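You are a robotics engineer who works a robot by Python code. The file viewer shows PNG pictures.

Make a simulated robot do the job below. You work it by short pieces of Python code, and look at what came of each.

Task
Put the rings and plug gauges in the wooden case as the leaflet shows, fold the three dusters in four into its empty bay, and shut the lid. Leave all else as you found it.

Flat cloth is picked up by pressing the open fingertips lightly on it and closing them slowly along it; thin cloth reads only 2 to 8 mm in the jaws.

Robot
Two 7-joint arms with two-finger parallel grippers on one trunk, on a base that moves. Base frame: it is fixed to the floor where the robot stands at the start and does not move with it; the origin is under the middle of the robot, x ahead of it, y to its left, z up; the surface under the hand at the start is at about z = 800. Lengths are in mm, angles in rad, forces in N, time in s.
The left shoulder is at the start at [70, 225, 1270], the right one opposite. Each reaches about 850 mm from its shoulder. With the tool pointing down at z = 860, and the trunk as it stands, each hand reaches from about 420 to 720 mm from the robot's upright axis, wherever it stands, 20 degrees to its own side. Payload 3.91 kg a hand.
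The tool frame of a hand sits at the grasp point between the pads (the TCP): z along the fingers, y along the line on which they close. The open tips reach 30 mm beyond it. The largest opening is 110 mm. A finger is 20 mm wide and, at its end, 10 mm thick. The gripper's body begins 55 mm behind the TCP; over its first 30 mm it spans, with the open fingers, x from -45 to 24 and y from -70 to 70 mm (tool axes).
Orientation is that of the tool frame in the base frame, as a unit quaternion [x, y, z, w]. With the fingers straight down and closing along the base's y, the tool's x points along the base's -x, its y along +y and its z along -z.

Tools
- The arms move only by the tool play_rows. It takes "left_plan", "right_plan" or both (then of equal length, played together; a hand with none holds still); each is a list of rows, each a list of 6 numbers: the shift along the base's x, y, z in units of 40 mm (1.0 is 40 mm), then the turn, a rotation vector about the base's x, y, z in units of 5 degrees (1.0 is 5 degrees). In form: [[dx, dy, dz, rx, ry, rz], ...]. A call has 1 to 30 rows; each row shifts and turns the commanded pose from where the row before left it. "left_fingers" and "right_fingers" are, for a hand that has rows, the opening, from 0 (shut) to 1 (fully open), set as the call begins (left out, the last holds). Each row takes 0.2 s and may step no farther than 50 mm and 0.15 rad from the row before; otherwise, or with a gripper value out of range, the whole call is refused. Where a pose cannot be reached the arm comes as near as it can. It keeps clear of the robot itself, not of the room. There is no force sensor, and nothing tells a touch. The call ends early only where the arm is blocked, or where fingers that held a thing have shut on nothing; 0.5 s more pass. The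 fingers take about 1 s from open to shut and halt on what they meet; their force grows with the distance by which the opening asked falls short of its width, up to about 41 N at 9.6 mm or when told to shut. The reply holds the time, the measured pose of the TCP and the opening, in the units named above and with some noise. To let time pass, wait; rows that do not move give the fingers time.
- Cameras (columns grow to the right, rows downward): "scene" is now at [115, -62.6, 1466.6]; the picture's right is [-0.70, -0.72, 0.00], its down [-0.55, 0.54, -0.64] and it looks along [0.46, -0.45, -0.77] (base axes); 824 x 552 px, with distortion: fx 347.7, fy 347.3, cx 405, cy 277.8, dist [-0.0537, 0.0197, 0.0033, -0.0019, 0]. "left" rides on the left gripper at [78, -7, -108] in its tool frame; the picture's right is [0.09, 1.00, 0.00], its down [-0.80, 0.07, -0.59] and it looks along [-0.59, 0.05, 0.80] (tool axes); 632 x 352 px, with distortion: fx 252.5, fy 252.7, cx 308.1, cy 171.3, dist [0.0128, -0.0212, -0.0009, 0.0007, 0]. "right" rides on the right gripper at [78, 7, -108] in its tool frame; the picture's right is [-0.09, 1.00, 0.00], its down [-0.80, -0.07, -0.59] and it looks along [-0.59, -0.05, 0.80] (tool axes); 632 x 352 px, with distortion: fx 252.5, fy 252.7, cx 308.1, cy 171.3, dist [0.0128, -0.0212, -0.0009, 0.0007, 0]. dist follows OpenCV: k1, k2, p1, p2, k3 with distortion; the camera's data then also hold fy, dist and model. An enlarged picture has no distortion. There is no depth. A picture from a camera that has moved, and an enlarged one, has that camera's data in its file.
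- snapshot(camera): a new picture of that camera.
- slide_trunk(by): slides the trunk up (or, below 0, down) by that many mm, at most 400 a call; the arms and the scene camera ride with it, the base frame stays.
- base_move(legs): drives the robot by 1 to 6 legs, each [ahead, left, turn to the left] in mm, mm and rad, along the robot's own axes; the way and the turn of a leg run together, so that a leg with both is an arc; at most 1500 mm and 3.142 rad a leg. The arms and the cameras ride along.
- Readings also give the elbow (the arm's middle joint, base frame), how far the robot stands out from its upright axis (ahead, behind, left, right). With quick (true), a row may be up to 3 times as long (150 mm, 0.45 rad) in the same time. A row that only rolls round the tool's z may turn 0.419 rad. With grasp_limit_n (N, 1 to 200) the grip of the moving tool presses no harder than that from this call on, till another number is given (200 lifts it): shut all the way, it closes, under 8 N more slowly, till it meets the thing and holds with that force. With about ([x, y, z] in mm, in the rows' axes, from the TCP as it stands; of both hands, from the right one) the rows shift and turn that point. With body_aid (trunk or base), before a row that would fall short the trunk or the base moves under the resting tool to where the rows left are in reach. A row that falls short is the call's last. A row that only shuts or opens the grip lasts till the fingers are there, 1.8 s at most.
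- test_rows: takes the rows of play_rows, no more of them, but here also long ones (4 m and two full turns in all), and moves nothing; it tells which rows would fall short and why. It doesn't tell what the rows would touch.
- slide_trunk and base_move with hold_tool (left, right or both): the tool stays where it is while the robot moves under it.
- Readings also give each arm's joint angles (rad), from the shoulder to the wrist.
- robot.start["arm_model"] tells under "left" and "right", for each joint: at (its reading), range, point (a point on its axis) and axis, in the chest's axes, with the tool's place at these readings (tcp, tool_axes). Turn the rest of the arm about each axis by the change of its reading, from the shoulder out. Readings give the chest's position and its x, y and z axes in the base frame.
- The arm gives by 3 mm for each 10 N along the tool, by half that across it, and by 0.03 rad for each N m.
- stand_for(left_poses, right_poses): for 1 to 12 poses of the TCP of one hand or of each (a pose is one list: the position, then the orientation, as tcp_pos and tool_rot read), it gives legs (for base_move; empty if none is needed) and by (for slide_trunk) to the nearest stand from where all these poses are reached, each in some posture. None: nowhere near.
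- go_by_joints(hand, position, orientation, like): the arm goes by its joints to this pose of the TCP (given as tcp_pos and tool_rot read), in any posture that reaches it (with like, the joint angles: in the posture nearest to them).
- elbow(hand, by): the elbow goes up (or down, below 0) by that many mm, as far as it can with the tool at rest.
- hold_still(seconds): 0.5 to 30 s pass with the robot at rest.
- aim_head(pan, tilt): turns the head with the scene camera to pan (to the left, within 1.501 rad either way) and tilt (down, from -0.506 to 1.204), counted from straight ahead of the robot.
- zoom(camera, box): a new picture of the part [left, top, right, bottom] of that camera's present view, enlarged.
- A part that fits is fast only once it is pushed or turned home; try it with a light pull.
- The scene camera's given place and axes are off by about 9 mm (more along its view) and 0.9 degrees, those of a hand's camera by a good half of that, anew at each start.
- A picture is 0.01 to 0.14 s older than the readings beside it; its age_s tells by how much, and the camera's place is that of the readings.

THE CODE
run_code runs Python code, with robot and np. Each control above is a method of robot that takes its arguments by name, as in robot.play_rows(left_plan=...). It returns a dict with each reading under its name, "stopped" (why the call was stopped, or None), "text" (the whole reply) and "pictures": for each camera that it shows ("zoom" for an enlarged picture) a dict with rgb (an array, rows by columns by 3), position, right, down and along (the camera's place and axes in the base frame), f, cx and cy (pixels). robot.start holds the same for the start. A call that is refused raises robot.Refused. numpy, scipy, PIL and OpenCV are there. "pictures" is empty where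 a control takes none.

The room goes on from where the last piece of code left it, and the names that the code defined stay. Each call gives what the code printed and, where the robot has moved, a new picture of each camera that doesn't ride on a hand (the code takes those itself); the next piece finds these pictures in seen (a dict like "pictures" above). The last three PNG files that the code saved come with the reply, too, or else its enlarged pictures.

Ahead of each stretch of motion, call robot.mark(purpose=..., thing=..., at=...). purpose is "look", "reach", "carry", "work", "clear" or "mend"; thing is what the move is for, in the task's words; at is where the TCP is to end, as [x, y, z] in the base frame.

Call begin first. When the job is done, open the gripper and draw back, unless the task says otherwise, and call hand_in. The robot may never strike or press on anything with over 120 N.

Request:
begin()

```text
The code runs in /workdir/runs/start0.
time: 0.0
left_tcp_pos: [374.2, -35.3, 1071.5]
left_tool_rot: [0.0, 1.0, 0.0, -0.001]
left_opening: 109.9
left_joint angles: [2.524, -0.058, -2.248, 1.97, -0.553, 0.634, -2.684]
left_elbow: [253.0, 192.0, 1506.0]
right_tcp_pos: [332.2, -429.5, 1074.2]
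right_tool_rot: [0.0, 1.0, 0.001, -0.002]
right_opening: 109.9
right_joint angles: [0.271, 2.04, -0.312, 2.161, -1.3, 0.363, 2.073]
right_elbow: [54.0, -495.0, 1401.0]
trunk travel left (down, up): [-765.0, 175.0]
robot x, y, heading: [-1.9, 1.5, -0.002]
stands out: [420.0, 260.0, 290.0, 580.0]
chest position: [3.6, -2.8, 1269.9]
chest axes: [[1.0, 0.0, -0.0028], [0.0, 1.0, 0.0022], [0.0028, -0.0022, 1.0]]
head pan, tilt: [-0.773, 0.876]
at 0 s; pictures: scene
```

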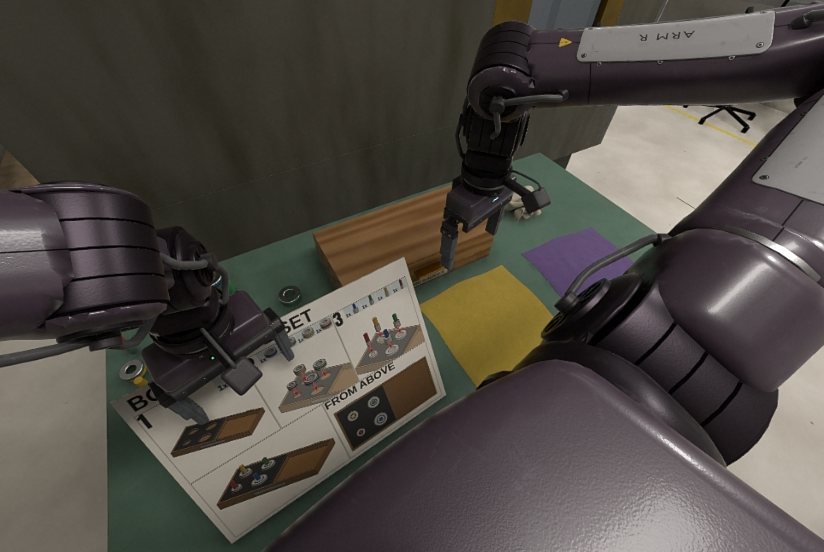

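```python
from PIL import Image
import json
def save(p,name):
    Image.fromarray(np.asarray(p['rgb']).astype(np.uint8)).save(name)
print({k:(v if k not in('pictures','arm_model','text') else None) for k,v in robot.start.items()})
print(robot.start['arm_model'])
l=robot.snapshot(camera='left'); r=robot.snapshot(camera='right')
print(l['text'])
print({k:v for k,v in l['pictures']['left'].items() if k!='rgb'})
save(l['pictures']['left'],'l.png'); save(r['pictures']['right'],'r.png')
z=robot.zoom(camera='scene',box=[100,240,460,550]); save(z['pictures']['zoom'],'z.png')
print({k:v for k,v in z['pictures']['zoom'].items() if k!='rgb'}, z['pictures']['zoom']['rgb'].shape)
```

```text
{'stopped': None, 'text': None, 'time': 0.0, 'left_tcp_pos': [374.2, -35.3, 1071.5], 'left_tool_rot': [0.0, 1.0, 0.0, -0.001], 'left_opening': 109.9, 'left_joint angles': [2.524, -0.058, -2.248, 1.97, -0.553, 0.634, -2.684], 'left_elbow': [253.0, 192.0, 1506.0], 'right_tcp_pos': [332.2, -429.5, 1074.2], 'right_tool_rot': [0.0, 1.0, 0.001, -0.002], 'right_opening': 109.9, 'right_joint angles': [0.271, 2.04, -0.312, 2.161, -1.3, 0.363, 2.073], 'right_elbow': [54.0, -495.0, 1401.0], 'trunk travel left (down, up)': [-765.0, 175.0], 'robot x, y, heading': [-1.9, 1.5, -0.002], 'stands out': [420.0, 260.0, 290.0, 580.0], 'chest position': [3.6, -2.8, 1269.9], 'chest axes': [[1.0, 0.0, -0.0028], [0.0, 1.0, 0.0022], [0.0028, -0.0022, 1.0]], 'head pan, tilt': [-0.773, 0.876], 'pictures': None, 'arm_model': None}
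{'left': {'at': [2.52322, -0.0569, -2.24746, 1.96995, -0.55275, 0.63443, -2.68432], 'range': [[-1.15192, 2.96706], [-0.40143, 2.56563], [-2.56563, 2.56563], [0.03491, 2.51327], [-1.46608, 1.46608], [-2.00713, 2.00713], [-3.00197, 3.00197]], 'point': [[66.4, 157.8, 0.0], [66.4, 227.8, -0.1], [118.3, 222.8, 73.3], [249.0, 195.7, 236.5], [327.1, -9.9, 54.2], [367.3, -29.8, -6.0], [367.5, -30.0, -61.0]], 'axis': [[0.0, -1.0, 0.0022], [-0.8164, 0.0013, 0.5774], [-0.5765, 0.0551, -0.8152], [0.6571, 0.6243, -0.4225], [-0.7199, 0.3536, -0.5972], [0.442, 0.897, -0.0016], [-0.0044, 0.004, 1.0]], 'slides': [False, False, False, False, False, False, False], 'tcp': [368.1, -30.6, -196.0], 'tool_axes': [[-1.0, 0.0004, -0.0044], [0.0004, 1.0, -0.004], [0.0044, -0.004, -1.0]]}, 'right': {'at': [0.27053, 2.03977, -0.31276, 2.16002, -1.29992, 0.36355, 2.0731], 'range': [[-1.15192, 2.96706], [-0.40143, 2.56563], [-2.56563, 2.56563], [0.03491, 2.51327], [-1.46608, 1.46608], [-2.00713, 2.00713], [-3.00197, 3.00197]], 'point': [[66.4, -152.2, 0.7], [66.4, -222.2, 0.9], [55.4, -302.4, 40.2], [49.6, -492.3, 131.9], [312.5, -400.5, 68.1], [325.5, -424.2, -1.8], [325.7, -424.3, -56.8]], 'axis': [[0.0, -1.0, 0.0022], [-0.9629, -0.0006, -0.27], [-0.122, -0.8911, 0.4371], [0.0672, 0.432, 0.8994], [0.4488, -0.8182, 0.3595], [0.8766, 0.4812, 0.0008], [0.0027, -0.0032, -1.0]], 'slides': [False, False, False, False, False, False, False], 'tcp': [326.1, -424.8, -191.8], 'tool_axes': [[-1.0, 0.0003, -0.0027], [0.0003, 1.0, -0.0032], [0.0027, -0.0032, -1.0]]}}
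taken
{'position': array([ 296.9,  -42.3, 1179.7]), 'right': array([-8.760e-02,  9.962e-01,  2.000e-04]), 'down': array([0.8013, 0.0704, 0.5941]), 'along': array([ 0.5917,  0.0522, -0.8044]), 'f': 252.5, 'cx': 308.1, 'cy': 171.3, 'fy': 252.7, 'dist': array([ 0.0128, -0.0212, -0.0009,  0.0007,  0.    ]), 'model': 'radial', 'age_s': 0.09}
{'position': array([ 115. ,  -62.6, 1466.6]), 'right': array([-6.983e-01, -7.158e-01,  4.000e-04]), 'down': array([-0.5514,  0.5375, -0.638 ]), 'along': array([ 0.4565, -0.4457, -0.77  ]), 'f': 599.6, 'cx': 633.1, 'cy': 68.8, 'age_s': 0.102} (549, 824, 3)
at 0 s; pictures: l.png, r.png, z.png
```

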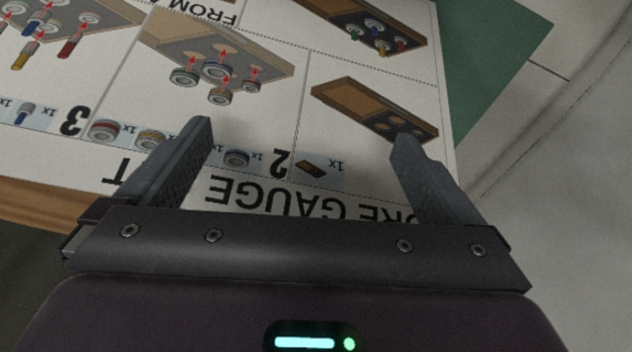

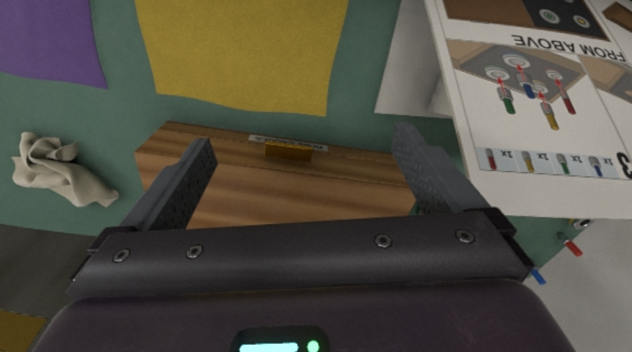

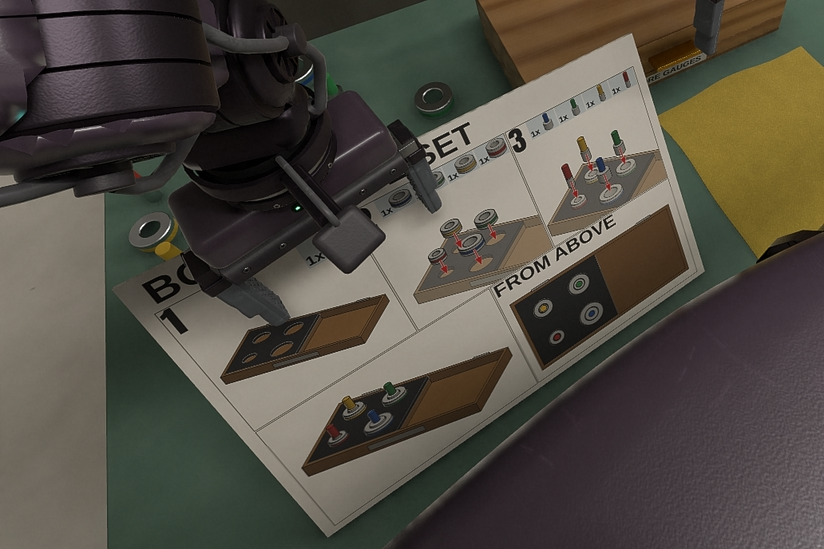

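```python
z=robot.zoom(camera='scene',box=[315,300,455,460]); save(z['pictures']['zoom'],'z1.png')
z=robot.zoom(camera='scene',box=[210,310,370,425]); save(z['pictures']['zoom'],'z2.png')
z=robot.zoom(camera='scene',box=[300,140,660,380]); save(z['pictures']['zoom'],'z3.png')
```

```text
at 0 s; pictures: z1.png, z2.png, z3.png
```

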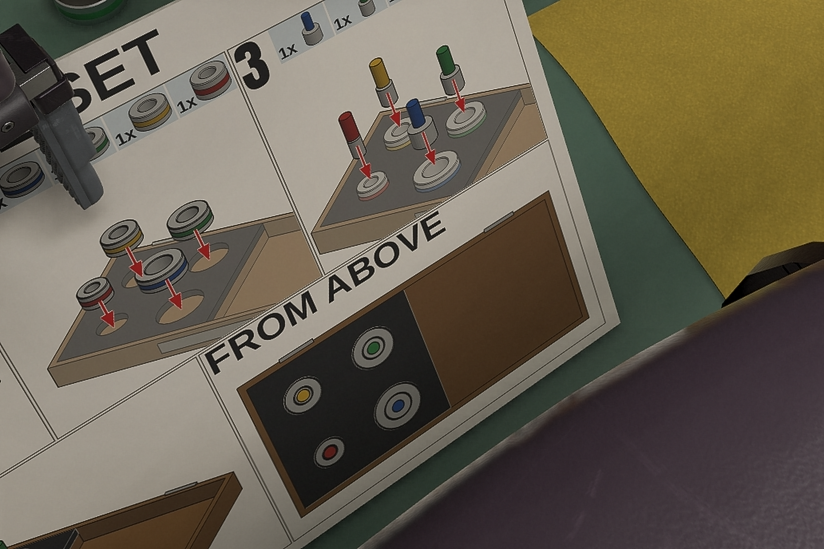

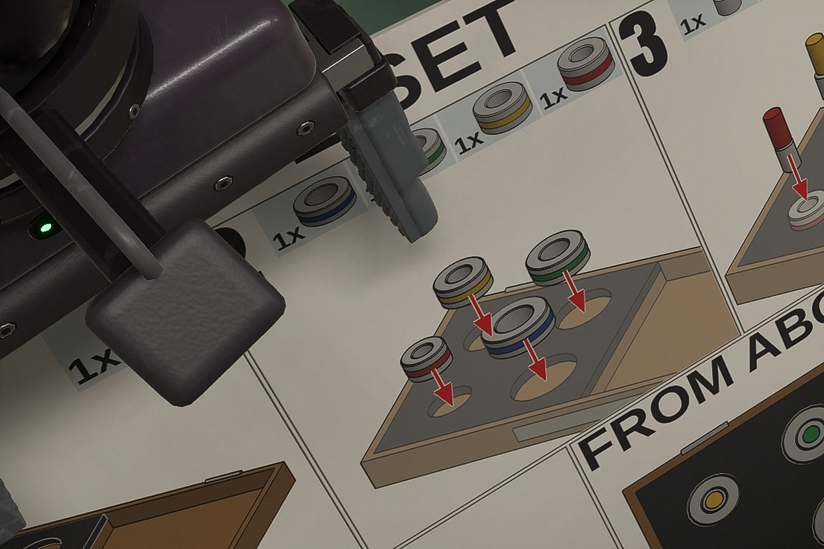

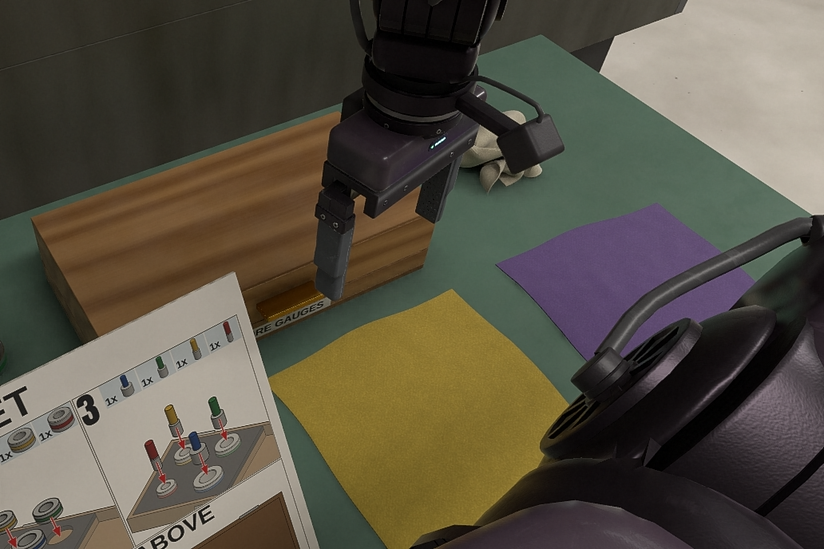

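```python
import cv2
from scipy.spatial.transform import Rotation as Rot
np.set_printoptions(precision=1,suppress=True,linewidth=150)
def ray(p,u,v):
    fy=p.get('fy',p['f'])
    if p.get('dist') is not None:
        K=np.array([[p['f'],0,p['cx']],[0,fy,p['cy']],[0,0,1.]])
        x,y=cv2.undistortPointsIter(np.array([[[u,v]]],float),K,np.array(p['dist'],float),None,None,(3,50,1e-9))[0,0]
    else:
        x=(u-p['cx'])/p['f']; y=(v-p['cy'])/fy
    d=np.array(p['along'])+x*np.array(p['right'])+y*np.array(p['down'])
    return np.array(p['position'],float),d/np.linalg.norm(d)
def onz(p,u,v,z=800):
    o,d=ray(p,u,v); return o+d*(z-o[2])/d[2]
def proj(p,P):
    P=np.atleast_2d(np.array(P,float))-np.array(p['position'])
    c=np.stack([P@np.array(p['right']),P@np.array(p['down']),P@np.array(p['along'])],1)
    x=c[:,0]/c[:,2]; y=c[:,1]/c[:,2]
    if p.get('dist') is not None:
        k1,k2,p1,p2,k3=p['dist']; r2=x*x+y*y; k=1+k1*r2+k2*r2*r2+k3*r2**3
        x,y=x*k+2*p1*x*y+p2*(r2+2*x*x), y*k+p1*(r2+2*y*y)+2*p2*x*y
    return np.stack([p['cx']+p['f']*x,p['cy']+p.get('fy',p['f'])*y],1)
def tri(obs):
    A=np.zeros((3,3));b=np.zeros(3);R=[]
    for p,u,v in obs:
        o,d=ray(p,u,v);M=np.eye(3)-np.outer(d,d);A+=M;b+=M@o;R.append((M,o))
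    X=np.linalg.solve(A,b)
    return X,np.array([np.linalg.norm(M@(X-o)) for M,o in R])
def snap(c): return robot.snapshot(camera=c)['pictures'][c]
def zoom(c,box): return robot.zoom(camera=c,box=[int(b) for b in box])['pictures']['zoom']
def ortho(p,x0,x1,y0,y1,z=800,s=1.0,grid=50,gain=1.0):
    # top view: up = +x, left = +y
    xs=np.arange(x1,x0,-1/s); ys=np.arange(y1,y0,-1/s)
    X,Y=np.meshgrid(xs,ys,indexing='ij')
    P=np.stack([X.ravel(),Y.ravel(),np.full(X.size,z)],1)
    uv=proj(p,P); dep=(P-np.array(p['position']))@np.array(p['along'])
    Pn=(P-np.array(p['position'])); cs=dep/np.linalg.norm(Pn,axis=1)
    uv[cs<0.45]=-10
    im=cv2.remap(np.asarray(p['rgb']).astype(np.uint8),uv[:,0].reshape(X.shape).astype(np.float32),uv[:,1].reshape(X.shape).astype(np.float32),cv2.INTER_CUBIC)
    im=np.clip(im.astype(float)*gain,0,255).astype(np.uint8).copy()
    if grid:
        ov=im.copy()
        for x in np.arange(np.ceil(x0/grid)*grid,x1,grid):
            r=int(round((x1-x)*s)); cv2.line(ov,(0,r),(im.shape[1],r),(255,255,255),1)
        for y in np.arange(np.ceil(y0/grid)*grid,y1,grid):
            c=int(round((y1-y)*s)); cv2.line(ov,(c,0),(c,im.shape[0]),(255,255,255),1)
        im=cv2.addWeighted(im,0.8,ov,0.2,0)
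        for x in np.arange(np.ceil(x0/grid)*grid,x1,grid):
            r=int(round((x1-x)*s)); cv2.putText(im,str(int(x)),(2,r-2),0,0.38,(0,255,255),1)
        for y in np.arange(np.ceil(y0/grid)*grid,y1,grid):
            c=int(round((y1-y)*s)); cv2.putText(im,str(int(y)),(c+2,11),0,0.38,(0,255,255),1)
    return im
def sv(im,name): Image.fromarray(im).save(name)
S0=snap('scene');L0=snap('left');R0=snap('right')
sv(ortho(S0,-100,750,-1100,350,s=0.8,gain=1.3),'o1.png')
sv(ortho(R0,0,750,-1100,350,s=0.8,gain=1.3),'o2.png')
save(zoom('right',[200,0,480,200]),'z.png')
```

```text
at 0 s; pictures: o1.png, o2.png, z.png
```

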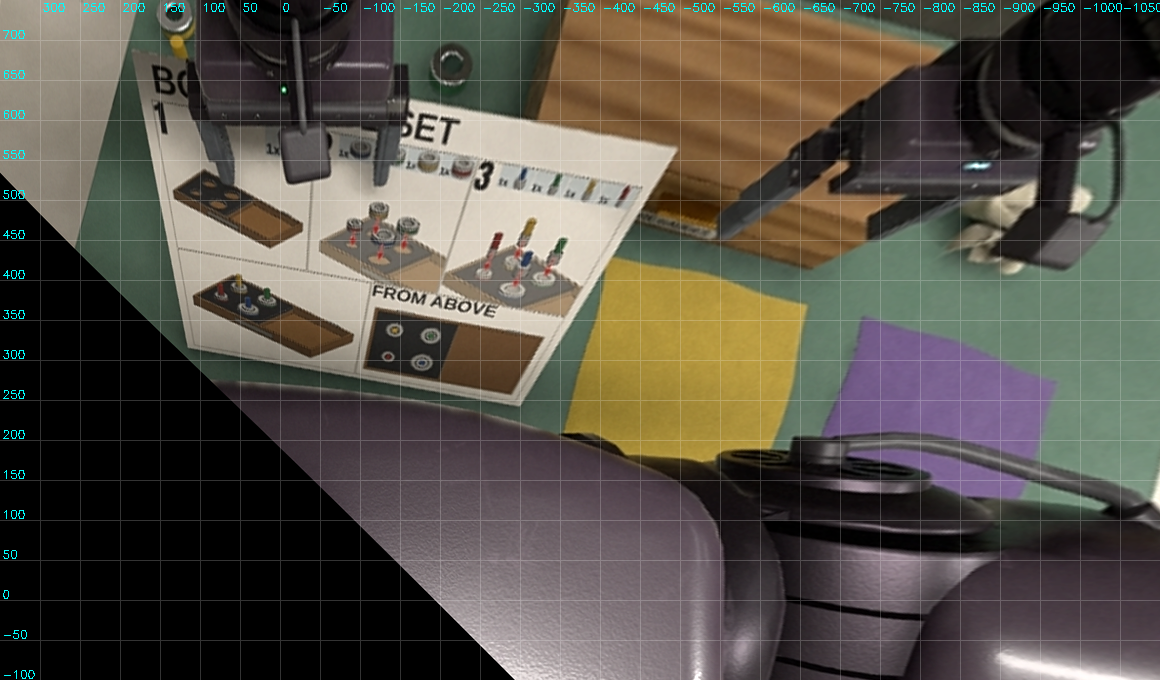

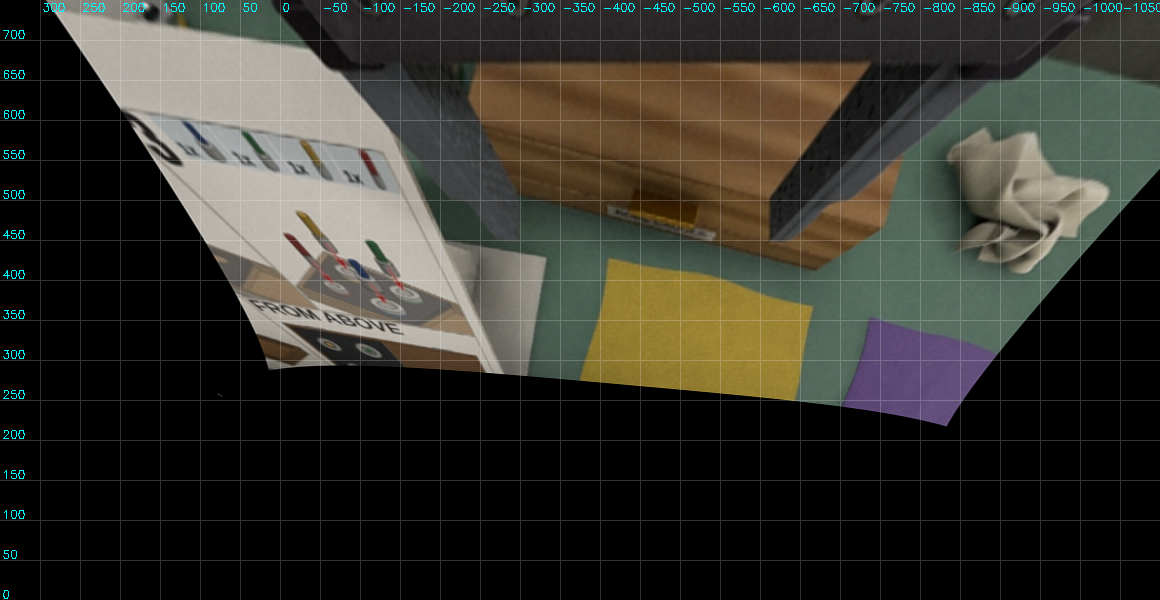

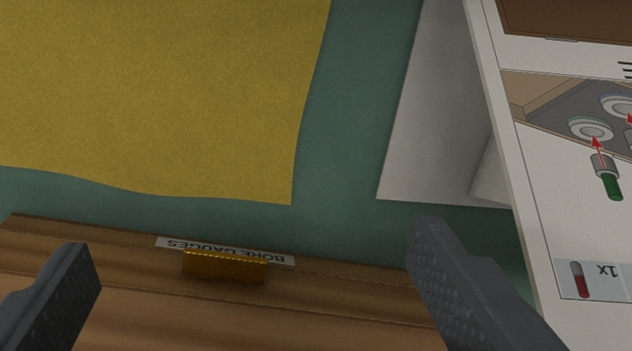

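```python
robot.mark(purpose='look',thing='three dusters',at=[332,-430,1074])
r=robot.aim_head(pan=-1.40,tilt=0.85)
print(r['text'])
S1=snap('scene')
sv(ortho(S1,-300,750,-1500,-100,s=0.8,gain=1.3),'o1.png')
```

```text
time: 1.4
left_tcp_pos: [374.5, -35.3, 1071.2]
left_tool_rot: [0.0, 1.0, 0.001, -0.001]
left_opening: 109.9
left_joint angles: [2.522, -0.058, -2.248, 1.969, -0.553, 0.635, -2.684]
left_elbow: [254.0, 192.0, 1506.0]
right_tcp_pos: [332.3, -429.5, 1074.1]
right_tool_rot: [0.0, 1.0, 0.001, -0.002]
right_opening: 109.9
right_joint angles: [0.269, 2.039, -0.311, 2.159, -1.3, 0.365, 2.072]
right_elbow: [54.0, -495.0, 1400.0]
trunk travel left (down, up): [-765.0, 175.0]
robot x, y, heading: [-1.9, 1.5, -0.002]
stands out: [430.0, 260.0, 290.0, 580.0]
chest position: [3.6, -2.8, 1269.9]
chest axes: [[1.0, 0.0, -0.0029], [0.0, 1.0, 0.0022], [0.0029, -0.0022, 1.0]]
head pan, tilt: [-1.398, 0.85]
at 1 s; pictures: scene, o1.png
```

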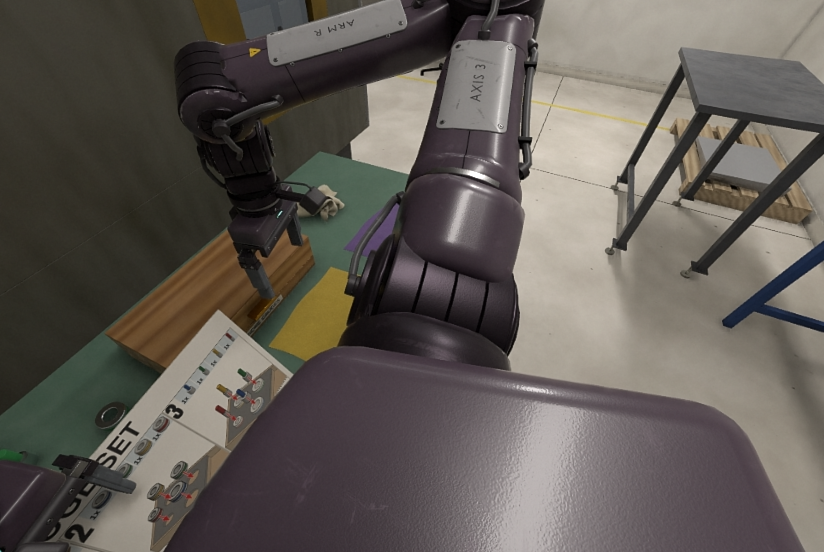

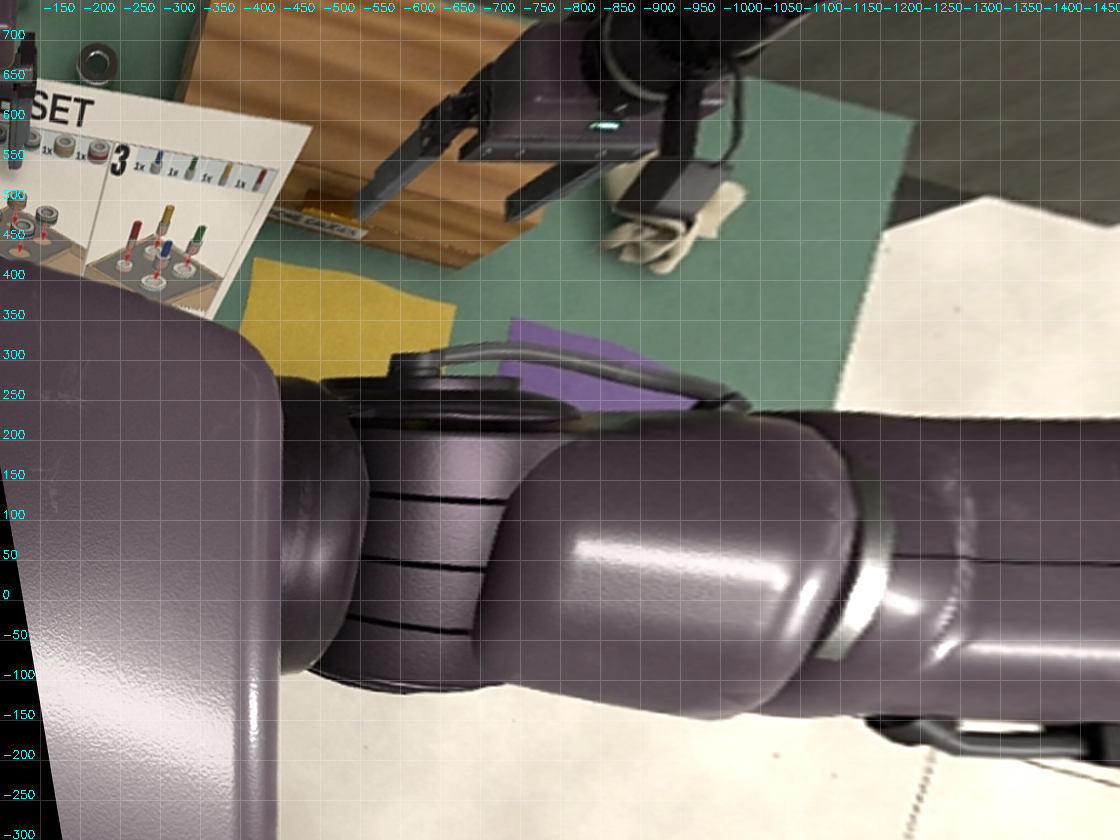

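```python
save(zoom('right',[0,110,140,220]),'z1.png')
r=robot.aim_head(pan=0.0,tilt=1.0)
S2=snap('scene')
sv(ortho(S2,0,1000,-700,500,s=0.8,gain=1.3),'o1.png')
```

```text
at 3 s; pictures: scene, z1.png, o1.png
```

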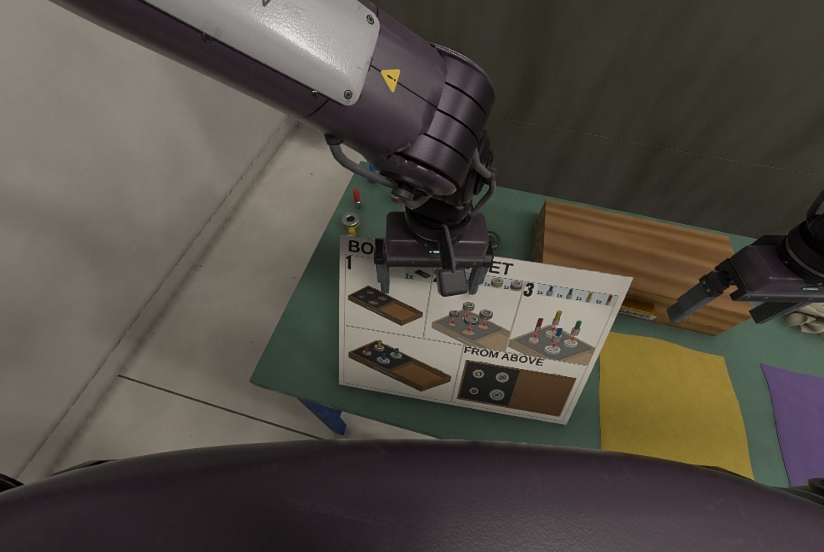

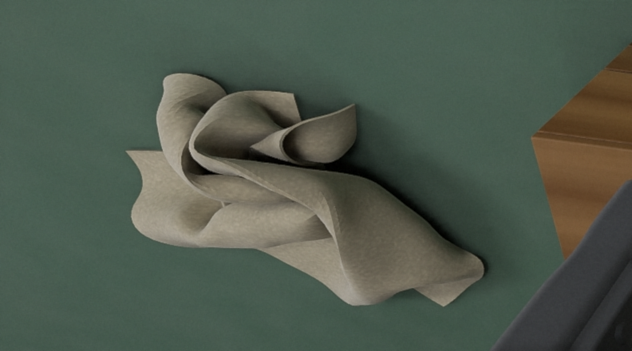

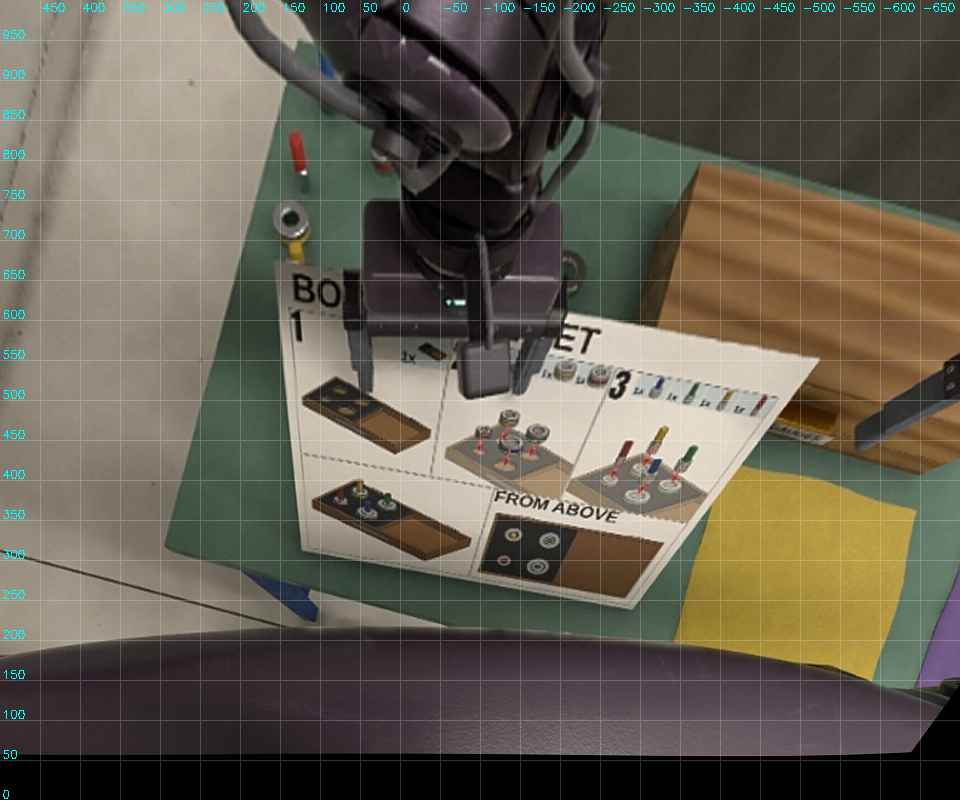

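```python
TH=np.radians(-14.5)
U=np.array([np.cos(TH),np.sin(TH),0]);V=np.array([-np.sin(TH),np.cos(TH),0]);Z=np.array([0,0,1.])
def T(P): P=np.array(P,float); return np.stack([P@U,P@V,P@Z],-1)
def B(u,v,z): return u*U+v*V+z*Z
for n,obs in {'leaf TR':[(S0,404,257),(S2,633,278),(S1,219,310),(R0,475,216)],'leaf TL':[(S0,111,403),(S2,340,236)],'leaf BR':[(S0,445,395),(S2,566,424)],
 'case top front right':[(R0,134,154),(S2,752,315)],'case bot front right':[(R0,167,120),(S2,714,335),(S0,489,257)],'case top back left':[(S0,313,234),(S2,546,200),(S1,107,333)]}.items():
    X,e=tri(obs);print(n,X,T(X),e)
Zc=zoom('scene',[520,180,780,350]);save(Zc,'z1.png')
Zr=zoom('right',[120,100,440,240]);save(Zr,'z2.png')
Zg=zoom('scene',[320,150,520,280]);save(Zg,'z3.png')
```

```text
leaf TR [ 384.8 -324.4 1063.2] [ 453.8 -217.7 1063.2] [1.  7.2 6.2 3.6]
leaf TL [ 493.6  103.  1019.3] [ 452.1  223.3 1019.3] [3. 3.]
leaf BR [ 250.4 -314.7  746.6] [ 321.2 -242.   746.6] [2.7 2.7]
case top front right [ 441.3 -715.5  840.6] [ 606.4 -582.3  840.6] [5.6 5.6]
case bot front right [ 431.5 -702.1  747.3] [ 593.6 -571.7  747.3] [2.  1.2 2.2]
case top back left [ 780.4 -367.8  821.4] [ 847.7 -160.7  821.4] [2.3 5.8 6. ]
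at 3 s; pictures: z1.png, z2.png, z3.png
```

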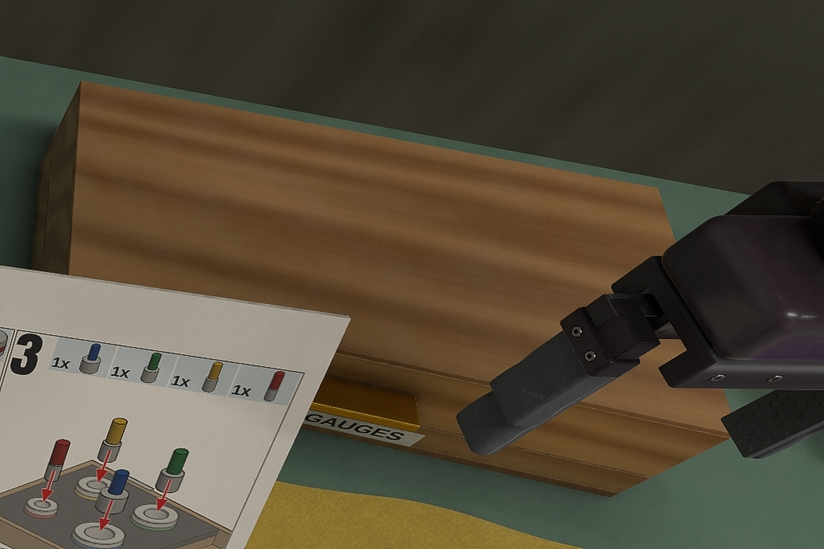

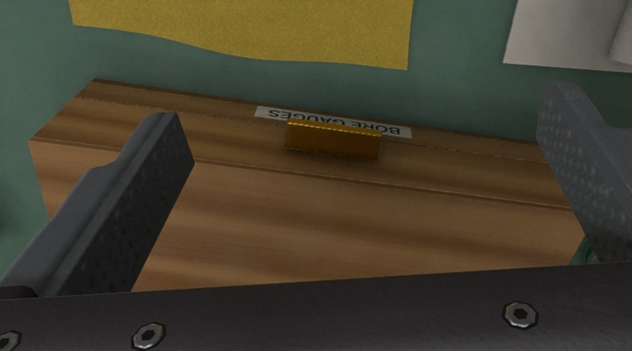

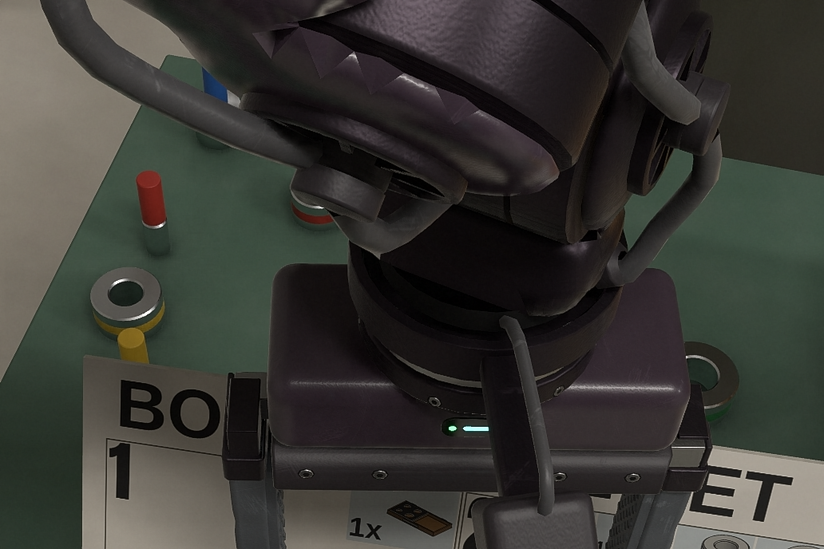

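```python
AM=robot.start['arm_model']
def fk(h,q,frames=False):
    m=AM[h];R=np.eye(3);t=np.zeros(3);pts=[];axs=[]
    for i in range(7):
        a=np.array(m['axis'][i]);a=a/np.linalg.norm(a);p=np.array(m['point'][i])
        pts.append(R@p+t);axs.append(R@a)
        Ri=Rot.from_rotvec(a*(q[i]-m['at'][i])).as_matrix()
        t=R@(p-Ri@p)+t;R=R@Ri
    P=R@np.array(m['tcp'])+t;Rt=R@np.array(m['tool_axes']).T
    return (P,Rt,np.array(pts),np.array(axs)) if frames else (P,Rt)
P,Rt,pts,axs=fk('left',[0,0,0,0,0,0,0],True)
print(P,Rt);print(pts);print(np.round(axs,3).tolist())
P,Rt,pts,axs=fk('right',[0,0,0,0,0,0,0],True)
print(P,Rt);print(pts);print(np.round(axs,3).tolist())
RD=Rot.from_quat([0,1,0,0])
def ori(yaw=0,pitch=0,roll=0):
    # degrees, in the table frame. pitch>0: fingers lean forward (+u at yaw 0); roll>0: fingers lean to +v
    return Rot.from_euler('z',TH+np.radians(yaw))*Rot.from_euler('y',-np.radians(pitch))*Rot.from_euler('x',np.radians(roll))*RD
def pose(u,v,z,*a): return list(B(u,v,z))+list(ori(*a).as_quat())
for pit in (0,15,30):
    r=robot.stand_for(left_poses=[pose(815,300,840,0,pit),pose(600,-300,840,0,pit),pose(720,-300,840,0,pit),pose(590,290,840,0,pit)])
    print(pit,r['text'])
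r=robot.test_rows(left_plan=[[0,0,2,0,0,0],[4,0,0,0,0,0],[3,0,0,0,0,0],[0,0,-7,0,0,0]]);print(r['text'],r.keys())
```

```text
[  68.7  225.8 -850.2] [[-1. -0.  0.]
 [-0.  1. -0.]
 [-0. -0. -1.]]
[[  66.4  157.8    0. ]
 [  66.4  227.8   -0.2]
 [  66.7  227.6  -90.2]
 [  87.2  227.1 -300.1]
 [  67.9  226.5 -585.1]
 [  68.1  226.3 -660.2]
 [  68.3  226.2 -715.2]]
[[0.0, -1.0, 0.002], [1.0, 0.0, 0.003], [-0.003, 0.002, 1.0], [-0.0, -1.0, 0.002], [1.0, -0.0, 0.003], [-0.0, -1.0, 0.002], [-0.003, 0.002, 1.0]]
[  68.8 -224.1 -849. ] [[-1. -0.  0.]
 [-0.  1. -0.]
 [-0. -0. -1.]]
[[  66.4 -152.2    0.7]
 [  66.4 -222.2    0.9]
 [  66.6 -222.4  -89.1]
 [  87.3 -222.9 -299. ]
 [  68.1 -223.4 -584.1]
 [  68.2 -223.5 -659. ]
 [  68.4 -223.7 -714. ]]
[[0.0, -1.0, 0.002], [-1.0, -0.0, -0.003], [0.003, -0.002, -1.0], [0.0, -1.0, 0.002], [-1.0, -0.0, -0.003], [0.0, -1.0, 0.002], [0.003, -0.002, -1.0]]
0 legs: [[150.0, -75.0, 0.0], [0.0, 0.0, -1.047]]
by: -100.0
15 legs: [[150.0, -150.0, 0.0], [0.0, 0.0, -0.524]]
by: -100.0
30 legs: [[150.0, -150.0, 0.0], [0.0, 0.0, -0.524]]
by: -100.0
left hand would fall short: row 3, 4 (row 3: joint 3, 7 at its end (1 is at the shoulder); short by 98.0 mm and 0.0 rad; the last pose is in reach with the trunk moved by -100.0 mm; with body_aid the robot looks for a place from which the rows are in reach) dict_keys(['stopped', 'text', 'left hand would fall short', 'pictures'])
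at 3 s; pictures: scene
```

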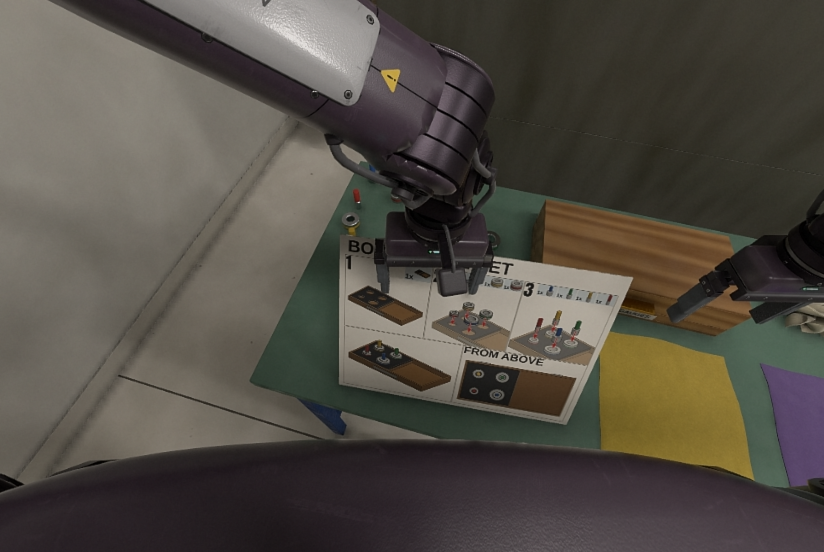

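```python
for u in (780,820,860,900,940,1000,1100,1300):
    r=robot.stand_for(left_poses=[pose(u,-100,900,0,0)])
    legs=r.get('legs')
    print(u,legs,r.get('by'), T([legs[0][0],legs[0][1],0]) if legs else None)
for u in (780,820,860,900,940):
    r=robot.stand_for(left_poses=[pose(u,-100,900,0,0)],right_poses=[pose(u,-550,900,0,0)])
    legs=r.get('legs')
    print('both',u,legs,r.get('by'), T([legs[0][0],legs[0][1],0]) if legs else None)
```

```text
780 [[150.0, -300.0, 0.0], [0.0, 0.0, -0.262]] 0.0 [ 220.3 -252.9    0. ]
820 [[150.0, -225.0, 0.0], [0.0, 0.0, -0.524]] 0.0 [ 201.6 -180.3    0. ]
860 [[150.0, -375.0, 0.0], [0.0, 0.0, -0.524]] 0.0 [ 239.1 -325.5    0. ]
900 [[150.0, -150.0, 0.0], [0.0, 0.0, -1.047]] 0.0 [ 182.8 -107.7    0. ]
940 [[150.0, -150.0, 0.0], [0.0, 0.0, -1.047]] 0.0 [ 182.8 -107.7    0. ]
1000 None None None
1100 None None None
1300 None None None
both 780 [[150.0, -300.0, 0.0], [0.0, 0.0, -0.262]] 0.0 [ 220.3 -252.9    0. ]
both 820 [[150.0, -375.0, 0.0], [0.0, 0.0, -0.262]] -100.0 [ 239.1 -325.5    0. ]
both 860 [[150.0, -450.0, 0.0], [0.0, 0.0, -0.262]] -200.0 [ 257.9 -398.1    0. ]
both 900 [[150.0, -450.0, 0.0], [0.0, 0.0, -0.262]] -200.0 [ 257.9 -398.1    0. ]
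both 940 None None None
at 3 s; pictures: scene
```

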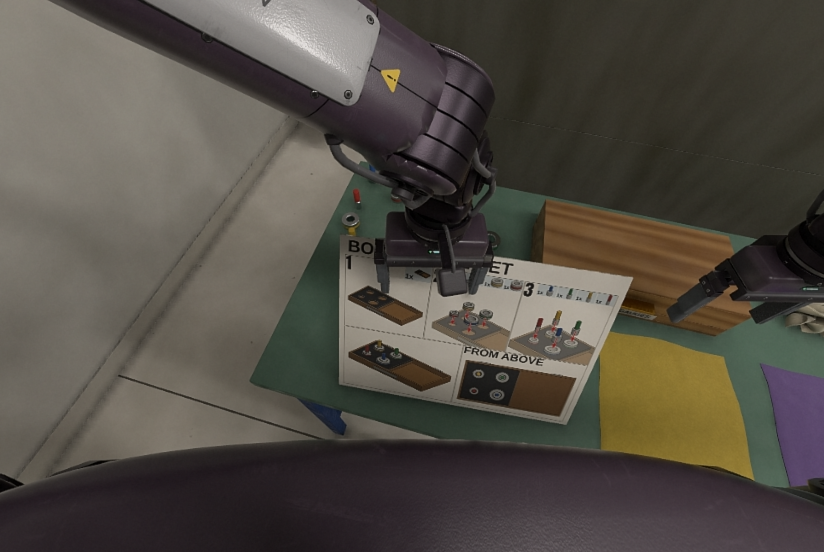

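```python
from scipy.optimize import least_squares
LO=np.array(AM['left']['range'])[:,0];HI=np.array(AM['left']['range'])[:,1]
def chest_at(u,v,z=1270,head=0):
    return B(u,v,z)+Rot.from_euler('z',TH+np.radians(head)).apply([5.5,-4.3,0]),Rot.from_euler('z',TH+np.radians(head)).as_matrix()
def rodr(a,t):
    K=np.array([[0,-a[2],a[1]],[a[2],0,-a[0]],[-a[1],a[0],0]]);return np.eye(3)+np.sin(t)*K+(1-np.cos(t))*K@K
_AM={h:(np.array([np.array(a)/np.linalg.norm(a) for a in AM[h]['axis']]),np.array(AM[h]['point']),np.array(AM[h]['at']),np.array(AM[h]['tcp']),Rot.from_matrix(np.array(AM[h]['tool_axes']).T).as_matrix()) for h in AM if h in('left','right')}
def fkw(h,q,ch):
    A,Pp,at,tcp,Ra=_AM[h];R=ch[1].copy();t=ch[0].copy();pts=np.zeros((7,3));axs=np.zeros((7,3))
    for i in range(7):
        pts[i]=R@Pp[i]+t;axs[i]=R@A[i];Ri=rodr(A[i],q[i]-at[i]);t=R@(Pp[i]-Ri@Pp[i])+t;R=R@Ri
    return R@tcp+t,R@Ra,pts,axs
def ik(h,P,Rm,q0,ch,it=60,null=0.0):
    q=np.array(q0,float)
    for k in range(it):
        p,R,pts,axs=fkw(h,q,ch)
        e=np.r_[(P-p)/300,Rot.from_matrix(Rm@R.T).as_rotvec()]
        if np.linalg.norm(e)<1e-4 and (null==0 or k>15):break
        J=np.r_[np.cross(axs,p-pts).T/300,axs.T]
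        w=np.ones(7)
        for _ in range(2):
            Jw=J*w;Ji=Jw.T@np.linalg.inv(Jw@Jw.T+1e-4*np.eye(6));dq=w*(Ji@e)
            if null:
                g=-((q-(LO+HI)/2)/((HI-LO)/2))**7; dq+=null*w*((np.eye(7)-Ji@Jw)@g)
            bad=((q<=LO+1e-6)&(dq<0))|((q>=HI-1e-6)&(dq>0))
            if not bad.any():break
            w[bad]=0
        n=np.abs(dq).max()
        if n>0.3:dq*=0.3/n
        q=np.clip(q+dq,LO,HI)
    p,R,pts,axs=fkw(h,q,ch)
    return q,np.linalg.norm(P-p)+300*np.linalg.norm(Rot.from_matrix(Rm@R.T).as_rotvec()),pts
def leaf_dist(P):
    t=T(P);a=np.array([290,800.]);b=np.array([457,1060.]);x=t[...,[0,2]]-a;s=np.clip(x@(b-a)/((b-a)@(b-a)),0,1)
    d=np.linalg.norm(x-s[...,None]*(b-a),axis=-1);dv=np.maximum(np.abs(t[...,1]-3)-220,0);return np.hypot(d,dv)
def armclear(pts):
    s=np.linspace(0,1,12)[:,None]
    segs=np.r_[pts[1]+s*(pts[3]-pts[1]),pts[3]+s*(pts[4]-pts[3]),pts[4]+s*(pts[6]-pts[4])]
    return leaf_dist(segs).min()
def margin(q): return np.minimum(q-LO,HI-q).min()
rng=np.random.default_rng(0)
def allik(h,P,R,ch,n=25):
    out=[]
    for i in range(n):
        q,e,pts=ik(h,P,R.as_matrix(),LO+(HI-LO)*rng.random(7),ch)
        if e<0.5: out.append((T(pts[3]),q,armclear(pts),margin(q)))
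    return sorted(out,key=lambda o:-o[0][2])
ch=chest_at(210,-150)
np.set_printoptions(precision=2)
for nm,t in {'blue plug':(811,297,850),'yel plug':(580,290,850),'green ring':(688,-44,835),'pocket':(610,-300,850),'pocket2':(710,-300,850)}.items():
    print(nm)
    o=allik('left',B(*t),ori(0,0),ch,40)
    for x in o[::max(1,len(o)//7)]:print('  ',x[0].round(),x[1],round(x[2]),round(x[3],2))
```

```text
blue plug
   [ 546.  214. 1243.] [ 1.53  0.52 -2.57  0.68 -0.76  0.7   2.05] 191 0.0
   [ 567.  165. 1240.] [ 1.52  0.27  2.57  0.66  0.79  0.68 -2.82] 191 0.0
   [ 566.  165. 1238.] [ 1.51  0.27  2.54  0.64  0.82  0.67 -2.79] 189 0.02
   [ 546.  213. 1232.] [ 1.48  0.53 -2.44  0.6  -0.88  0.65  1.92] 183 0.13
   [ 562.  169. 1219.] [ 1.44  0.28  2.39  0.5   1.    0.59 -2.58] 175 0.18
   [ 546.  208. 1218.] [ 1.42  0.51 -2.28  0.5  -1.01  0.58  1.77] 172 0.29
   [ 546.  194. 1192.] [ 1.33  0.36  2.26  0.22  1.17  0.51 -2.34] 152 0.18
   [ 554.  173. 1190.] [ 1.24  0.29  0.89  0.04  1.17 -0.75 -1.62] 152 0.0
   [ 554.  172. 1190.] [ 1.24  0.29  0.88  0.04  1.17 -0.75 -1.62] 152 0.0
   [ 543.  200. 1190.] [ 1.21  0.47 -0.62  0.04 -1.17 -0.75  0.82] 149 0.01
   [ 492.  199. 1095.] [ 0.81  0.42  0.23  0.6  -0.89 -1.43  0.42] 50 0.57
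   [ 478.  163. 1060.] [ 0.68  0.28  0.32  0.84 -0.2  -1.57 -0.23] 20 0.44
   [ 479.  159. 1059.] [ 0.68  0.27  0.31  0.85 -0.09 -1.57 -0.32] 19 0.43
yel plug
   [ 501.  242. 1388.] [-1.    2.57 -0.3   1.84 -0.03  0.2   2.49] 131 0.0
   [ 436.  315. 1362.] [-0.92  2.21 -0.05  1.82 -0.47  0.15  2.23] 134 0.23
   [ 579.   84. 1313.] [ 1.76 -0.01  2.33  1.79  0.8   0.04  3.  ] 139 0.01
   [ 369.  360. 1294.] [-1.09  1.84  0.44  1.78 -0.89 -0.01  1.97] 140 0.06
   [ 344.  367. 1256.] [ 1.49  1.42 -2.02  1.75 -1.06 -0.1   1.88] 143 0.41
   [ 565.   14. 1187.] [ 1.3  -0.26  1.79  1.7   1.31 -0.3  -3.  ] 149 0.0
   [399.  38. 995.] [ 0.37 -0.18  1.17  1.71 -1.3  -2.    0.14] 2 0.0
   [291.  87. 970.] [-0.03  0.01  0.6   1.84  0.08 -1.82 -0.68] 0 0.18
green ring
   [ 532.  190. 1151.] [ 1.12  0.47 -1.47  1.4  -1.39 -0.38  2.45] 114 0.08
   [ 527.  189. 1140.] [ 1.07  0.46 -1.4   1.39 -1.42 -0.43  2.43] 103 0.04
   [ 420.   96. 1004.] [ 0.43  0.12 -0.8   1.38  1.47 -1.96 -0.74] 1 0.0
   [381. -11. 999.] [ 0.28 -0.3   0.2   1.41 -1.37 -1.92  1.24] 9 0.09
   [410.  91. 998.] [ 0.39  0.11 -0.74  1.41  1.35 -1.91 -0.67] 7 0.1
   [346.  38. 978.] [ 0.15 -0.11 -0.14  1.59 -0.45 -1.77  0.59] 9 0.24
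   [354.  69. 978.] [ 0.18  0.01 -0.41  1.59  0.43 -1.77 -0.02] 6 0.24
   [354.  69. 978.] [ 0.18  0.01 -0.41  1.59  0.42 -1.77 -0.01] 6 0.24
   [352.  67. 978.] [ 0.17  0.   -0.39  1.6   0.35 -1.77  0.03] 7 0.24
   [344.  44. 977.] [ 0.14 -0.08 -0.18  1.6  -0.3  -1.77  0.49] 9 0.24
   [347.  60. 977.] [ 0.15 -0.02 -0.32  1.61  0.15 -1.76  0.18] 9 0.24
   [345.  57. 976.] [ 0.15 -0.03 -0.29  1.61  0.05 -1.76  0.25] 8 0.25
pocket
   [ 554.  -33. 1199.] [ 1.33 -0.3  -1.86  1.07 -1.28 -0.1   2.95] 159 0.05
   [ 547.  -27. 1170.] [ 1.21 -0.27 -1.68  1.02 -1.38 -0.28  2.86] 135 0.09
   [ 543.  -26. 1159.] [ 1.17 -0.27 -1.62  1.   -1.41 -0.35  2.82] 126 0.05
   [ 543.  -25. 1158.] [ 1.17 -0.27 -1.61  1.   -1.42 -0.36  2.82] 125 0.05
   [ 538.  -25. 1148.] [ 1.12 -0.27 -1.54  0.98 -1.45 -0.44  2.78] 114 0.02
   [ 375.  -41. 1008.] [ 0.28 -0.35 -0.66  1.27 -0.56 -1.74  1.28] 5 0.05
   [ 374.  -30. 1003.] [ 0.28 -0.3  -0.84  1.32  0.11 -1.73  0.76] 1 0.1
   [ 374.  -30. 1003.] [ 0.28 -0.3  -0.82  1.32  0.06 -1.73  0.81] 1 0.1
   [ 373.  -31. 1003.] [ 0.28 -0.3  -0.8   1.32 -0.04 -1.73  0.88] 0 0.1
pocket2
at 3 s; pictures: none, as the robot has not moved
```

```python
print(T(onz(S0,231,285,840)),T(onz(S0,218,283,820)),T(onz(Zg,131,335,865)),T(onz(Zg,148,178,865)),T(onz(Zg,126,290,822)))
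from scipy.optimize import minimize
def bestq(h,P,R,ch,q0,minclear=110):
    q,e,pts=ik(h,P,R.as_matrix(),q0,ch,it=80,null=0.3)
    return q,e,armclear(pts),margin(q),T(pts[3])
tg={'blue plug':(811,297,850),'yel plug':(580,290,850),'green ring':(688,-44,835),'p1':(610,-200,850),'p2':(610,-300,850),'p3':(710,-300,850),'p4':(710,-200,850),'up':(710,-300,950)}
qA=[1.5,0.5,-2.0,1.2,-0.9,0.2,2.0]
for st in [(210,-150,1270,0),(210,-220,1270,-15),(200,-180,1270,-30),(200,-180,1200,-30),(190,-150,1200,-45),(210,-220,1200,-15)]:
    ch=chest_at(*st);print(st)
    for nm,t in tg.items():
        q,e,c,m,el=bestq('left',B(*t),ori(-20 if t[1]<0 else 0,0),ch,qA)
        print('   ',nm,q,round(e),round(c),round(m,2),el.round())
```

```text
[760.09  71.34 840.  ] [802.65 101.06 820.  ] [587.25 272.82 865.  ] [704.5  303.14 865.  ] [653.21 305.01 822.  ]
(210, -150, 1270, 0)
    blue plug [ 1.36  0.47 -2.13  0.35 -1.12  0.52  1.63] 0 161 0.32 [ 548.  195. 1203.]
    yel plug [ 1.32  1.43 -1.82  1.75 -1.08 -0.12  1.86] 0 144 0.38 [ 340.  368. 1249.]
    green ring [ 1.37  0.44 -1.86  1.46 -1.18 -0.14  2.24] 0 167 0.28 [ 555.  184. 1208.]
    p1 [ 1.35  0.06 -1.83  1.46 -1.28 -0.19  2.62] 0 160 0.19 [ 574.   71. 1199.]
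    p2 [ 1.27 -0.28 -1.77  1.04 -1.33 -0.19  2.55] 0 146 0.12 [ 551.  -29. 1183.]
    p3 [ 1.   -0.4  -0.67  0.37 -1.3  -1.18  1.66] 63 98 0.0 [ 519.  -55. 1137.]
    p4 [ 1.37 -0.07 -1.84  1.   -1.25 -0.04  2.31] 0 167 0.21 [ 573.   34. 1205.]
    up [ 1.49 -0.4  -1.7   0.65 -1.45  0.04  2.28] 3 194 0.0 [ 549.  -62. 1247.]
(210, -220, 1270, -15)
    blue plug [ 1.29  0.96 -1.98  0.44 -1.11  0.48  1.46] 0 173 0.36 [ 570.  158. 1210.]
    yel plug [ 1.24  1.86 -1.89  1.67 -0.93  0.03  1.64] 0 133 0.54 [ 350.  277. 1285.]
    green ring [ 1.31  1.05 -1.82  1.77 -1.13 -0.22  2.17] 0 179 0.34 [ 556.  178. 1222.]
    p1 [ 1.32  0.64 -1.82  1.88 -1.25 -0.31  2.7 ] 0 164 0.22 [ 615.   72. 1203.]
    p2 [ 1.32  0.31 -1.78  1.62 -1.29 -0.25  2.79] 0 172 0.17 [ 628.  -26. 1193.]
    p3 [ 1.37  0.26 -1.8   1.27 -1.25 -0.11  2.5 ] 0 180 0.22 [ 630.  -41. 1206.]
    p4 [ 1.38  0.58 -1.82  1.54 -1.22 -0.15  2.44] 0 184 0.25 [ 623.   53. 1215.]
    up [ 1.67  0.29 -1.9   1.47 -1.28  0.12  2.67] 0 218 0.18 [ 637.  -34. 1292.]
(200, -180, 1270, -30)
    blue plug [ 1.19  1.45 -1.86  0.86 -1.01  0.37  1.62] 0 197 0.45 [ 565.  208. 1244.]
    yel plug [ 1.13  2.15 -2.01  1.78 -0.73  0.08  1.7 ] 0 138 0.42 [ 385.  273. 1324.]
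    green ring [ 1.23  1.34 -1.79  1.9  -1.07 -0.25  2.25] 0 194 0.4 [ 587.  187. 1236.]
    p1 [ 1.25  0.88 -1.76  1.98 -1.25 -0.35  2.81] 0 165 0.2 [ 652.   70. 1202.]
    p2 [ 1.27  0.55 -1.72  1.72 -1.31 -0.3   2.9 ] 0 180 0.1 [ 663.  -29. 1189.]
    p3 [ 1.34  0.54 -1.74  1.42 -1.25 -0.15  2.61] 0 187 0.21 [ 667.  -32. 1205.]
    p4 [ 1.33  0.86 -1.77  1.68 -1.21 -0.19  2.54] 0 191 0.26 [ 658.   62. 1216.]
    up [ 1.66  0.57 -1.89  1.61 -1.3   0.07  2.77] 0 215 0.16 [ 674.  -26. 1289.]
(200, -180, 1200, -30)
    blue plug [ 1.44  1.56 -1.81  0.94 -1.27  0.21  1.5 ] 0 136 0.2 [ 543.  226. 1192.]
    yel plug [ 1.13  2.31 -1.79  1.88 -0.96  0.11  1.67] 0 126 0.26 [ 343.  267. 1274.]
    green ring [ 1.47  1.43 -1.83  2.04 -1.26 -0.17  2.33] 0 135 0.21 [ 574.  202. 1188.]
    p1 [ 1.56  0.9  -1.88  2.13 -1.31 -0.17  2.95] 0 138 0.05 [ 660.   71. 1191.]
    p2 [ 1.38  0.58 -1.63  1.84 -1.46 -0.2   3.  ] 0 124 0.0 [ 670.  -23. 1149.]
    p3 [ 1.56  0.57 -1.85  1.56 -1.29 -0.    2.74] 0 138 0.17 [ 675.  -27. 1193.]
    p4 [ 1.59  0.9  -1.89  1.81 -1.28 -0.06  2.65] 0 139 0.19 [ 660.   69. 1198.]
    up [ 1.89  0.57 -1.98  1.67 -1.32  0.25  2.83] 0 157 0.15 [ 665.  -22. 1276.]
(190, -150, 1200, -45)
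    blue plug [ 1.19  1.89 -1.79  1.07 -1.1   0.37  1.61] 0 147 0.37 [ 554.  214. 1223.]
    yel plug [ 0.49  2.36 -2.02  1.93 -0.16  0.32  1.98] 0 128 0.2 [ 485.  188. 1372.]
    green ring [ 1.33  1.78 -1.75  2.14 -1.19 -0.18  2.32] 0 142 0.27 [ 579.  198. 1206.]
    p1 [ 1.5   1.23 -1.84  2.24 -1.32 -0.22  3.  ] 0 137 0.01 [ 678.   68. 1186.]
    p2 [ 1.24  0.91 -1.49  1.95 -1.47 -0.23  3.  ] 18 125 0.0 [ 692.  -20. 1137.]
    p3 [ 1.55  0.91 -1.83  1.71 -1.3  -0.05  2.8 ] 0 138 0.16 [ 699.  -25. 1191.]
    p4 [ 1.55  1.24 -1.84  1.93 -1.3  -0.11  2.68] 0 139 0.16 [ 676.   73. 1192.]
    up [ 1.95  0.9  -2.03  1.81 -1.37  0.19  2.88] 0 149 0.1 [ 691.  -18. 1267.]
(210, -220, 1200, -15)
    blue plug [ 1.52  1.1  -1.98  0.64 -1.27  0.34  1.43] 0 131 0.2 [ 552.  187. 1184.]
    yel plug [ 1.2   1.98 -1.65  1.77 -1.14  0.06  1.63] 0 118 0.33 [ 320.  275. 1234.]
    green ring [ 1.56  1.11 -1.9   1.9  -1.25 -0.12  2.26] 0 135 0.22 [ 551.  189. 1191.]
    p1 [ 1.59  0.65 -1.9   2.03 -1.28 -0.12  2.84] 0 139 0.16 [ 622.   73. 1198.]
    p2 [ 1.55  0.31 -1.84  1.77 -1.31 -0.07  2.93] 0 137 0.07 [ 638.  -26. 1190.]
    p3 [ 1.58  0.28 -1.87  1.42 -1.28  0.05  2.63] 0 139 0.19 [ 638.  -35. 1196.]
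    p4 [ 1.61  0.6  -1.91  1.68 -1.26 -0.    2.55] 0 142 0.21 [ 627.   59. 1203.]
    up [ 1.87  0.29 -1.95  1.54 -1.29  0.3   2.72] 0 167 0.18 [ 627.  -31. 1281.]
at 3 s; pictures: none, as the robot has not moved
```

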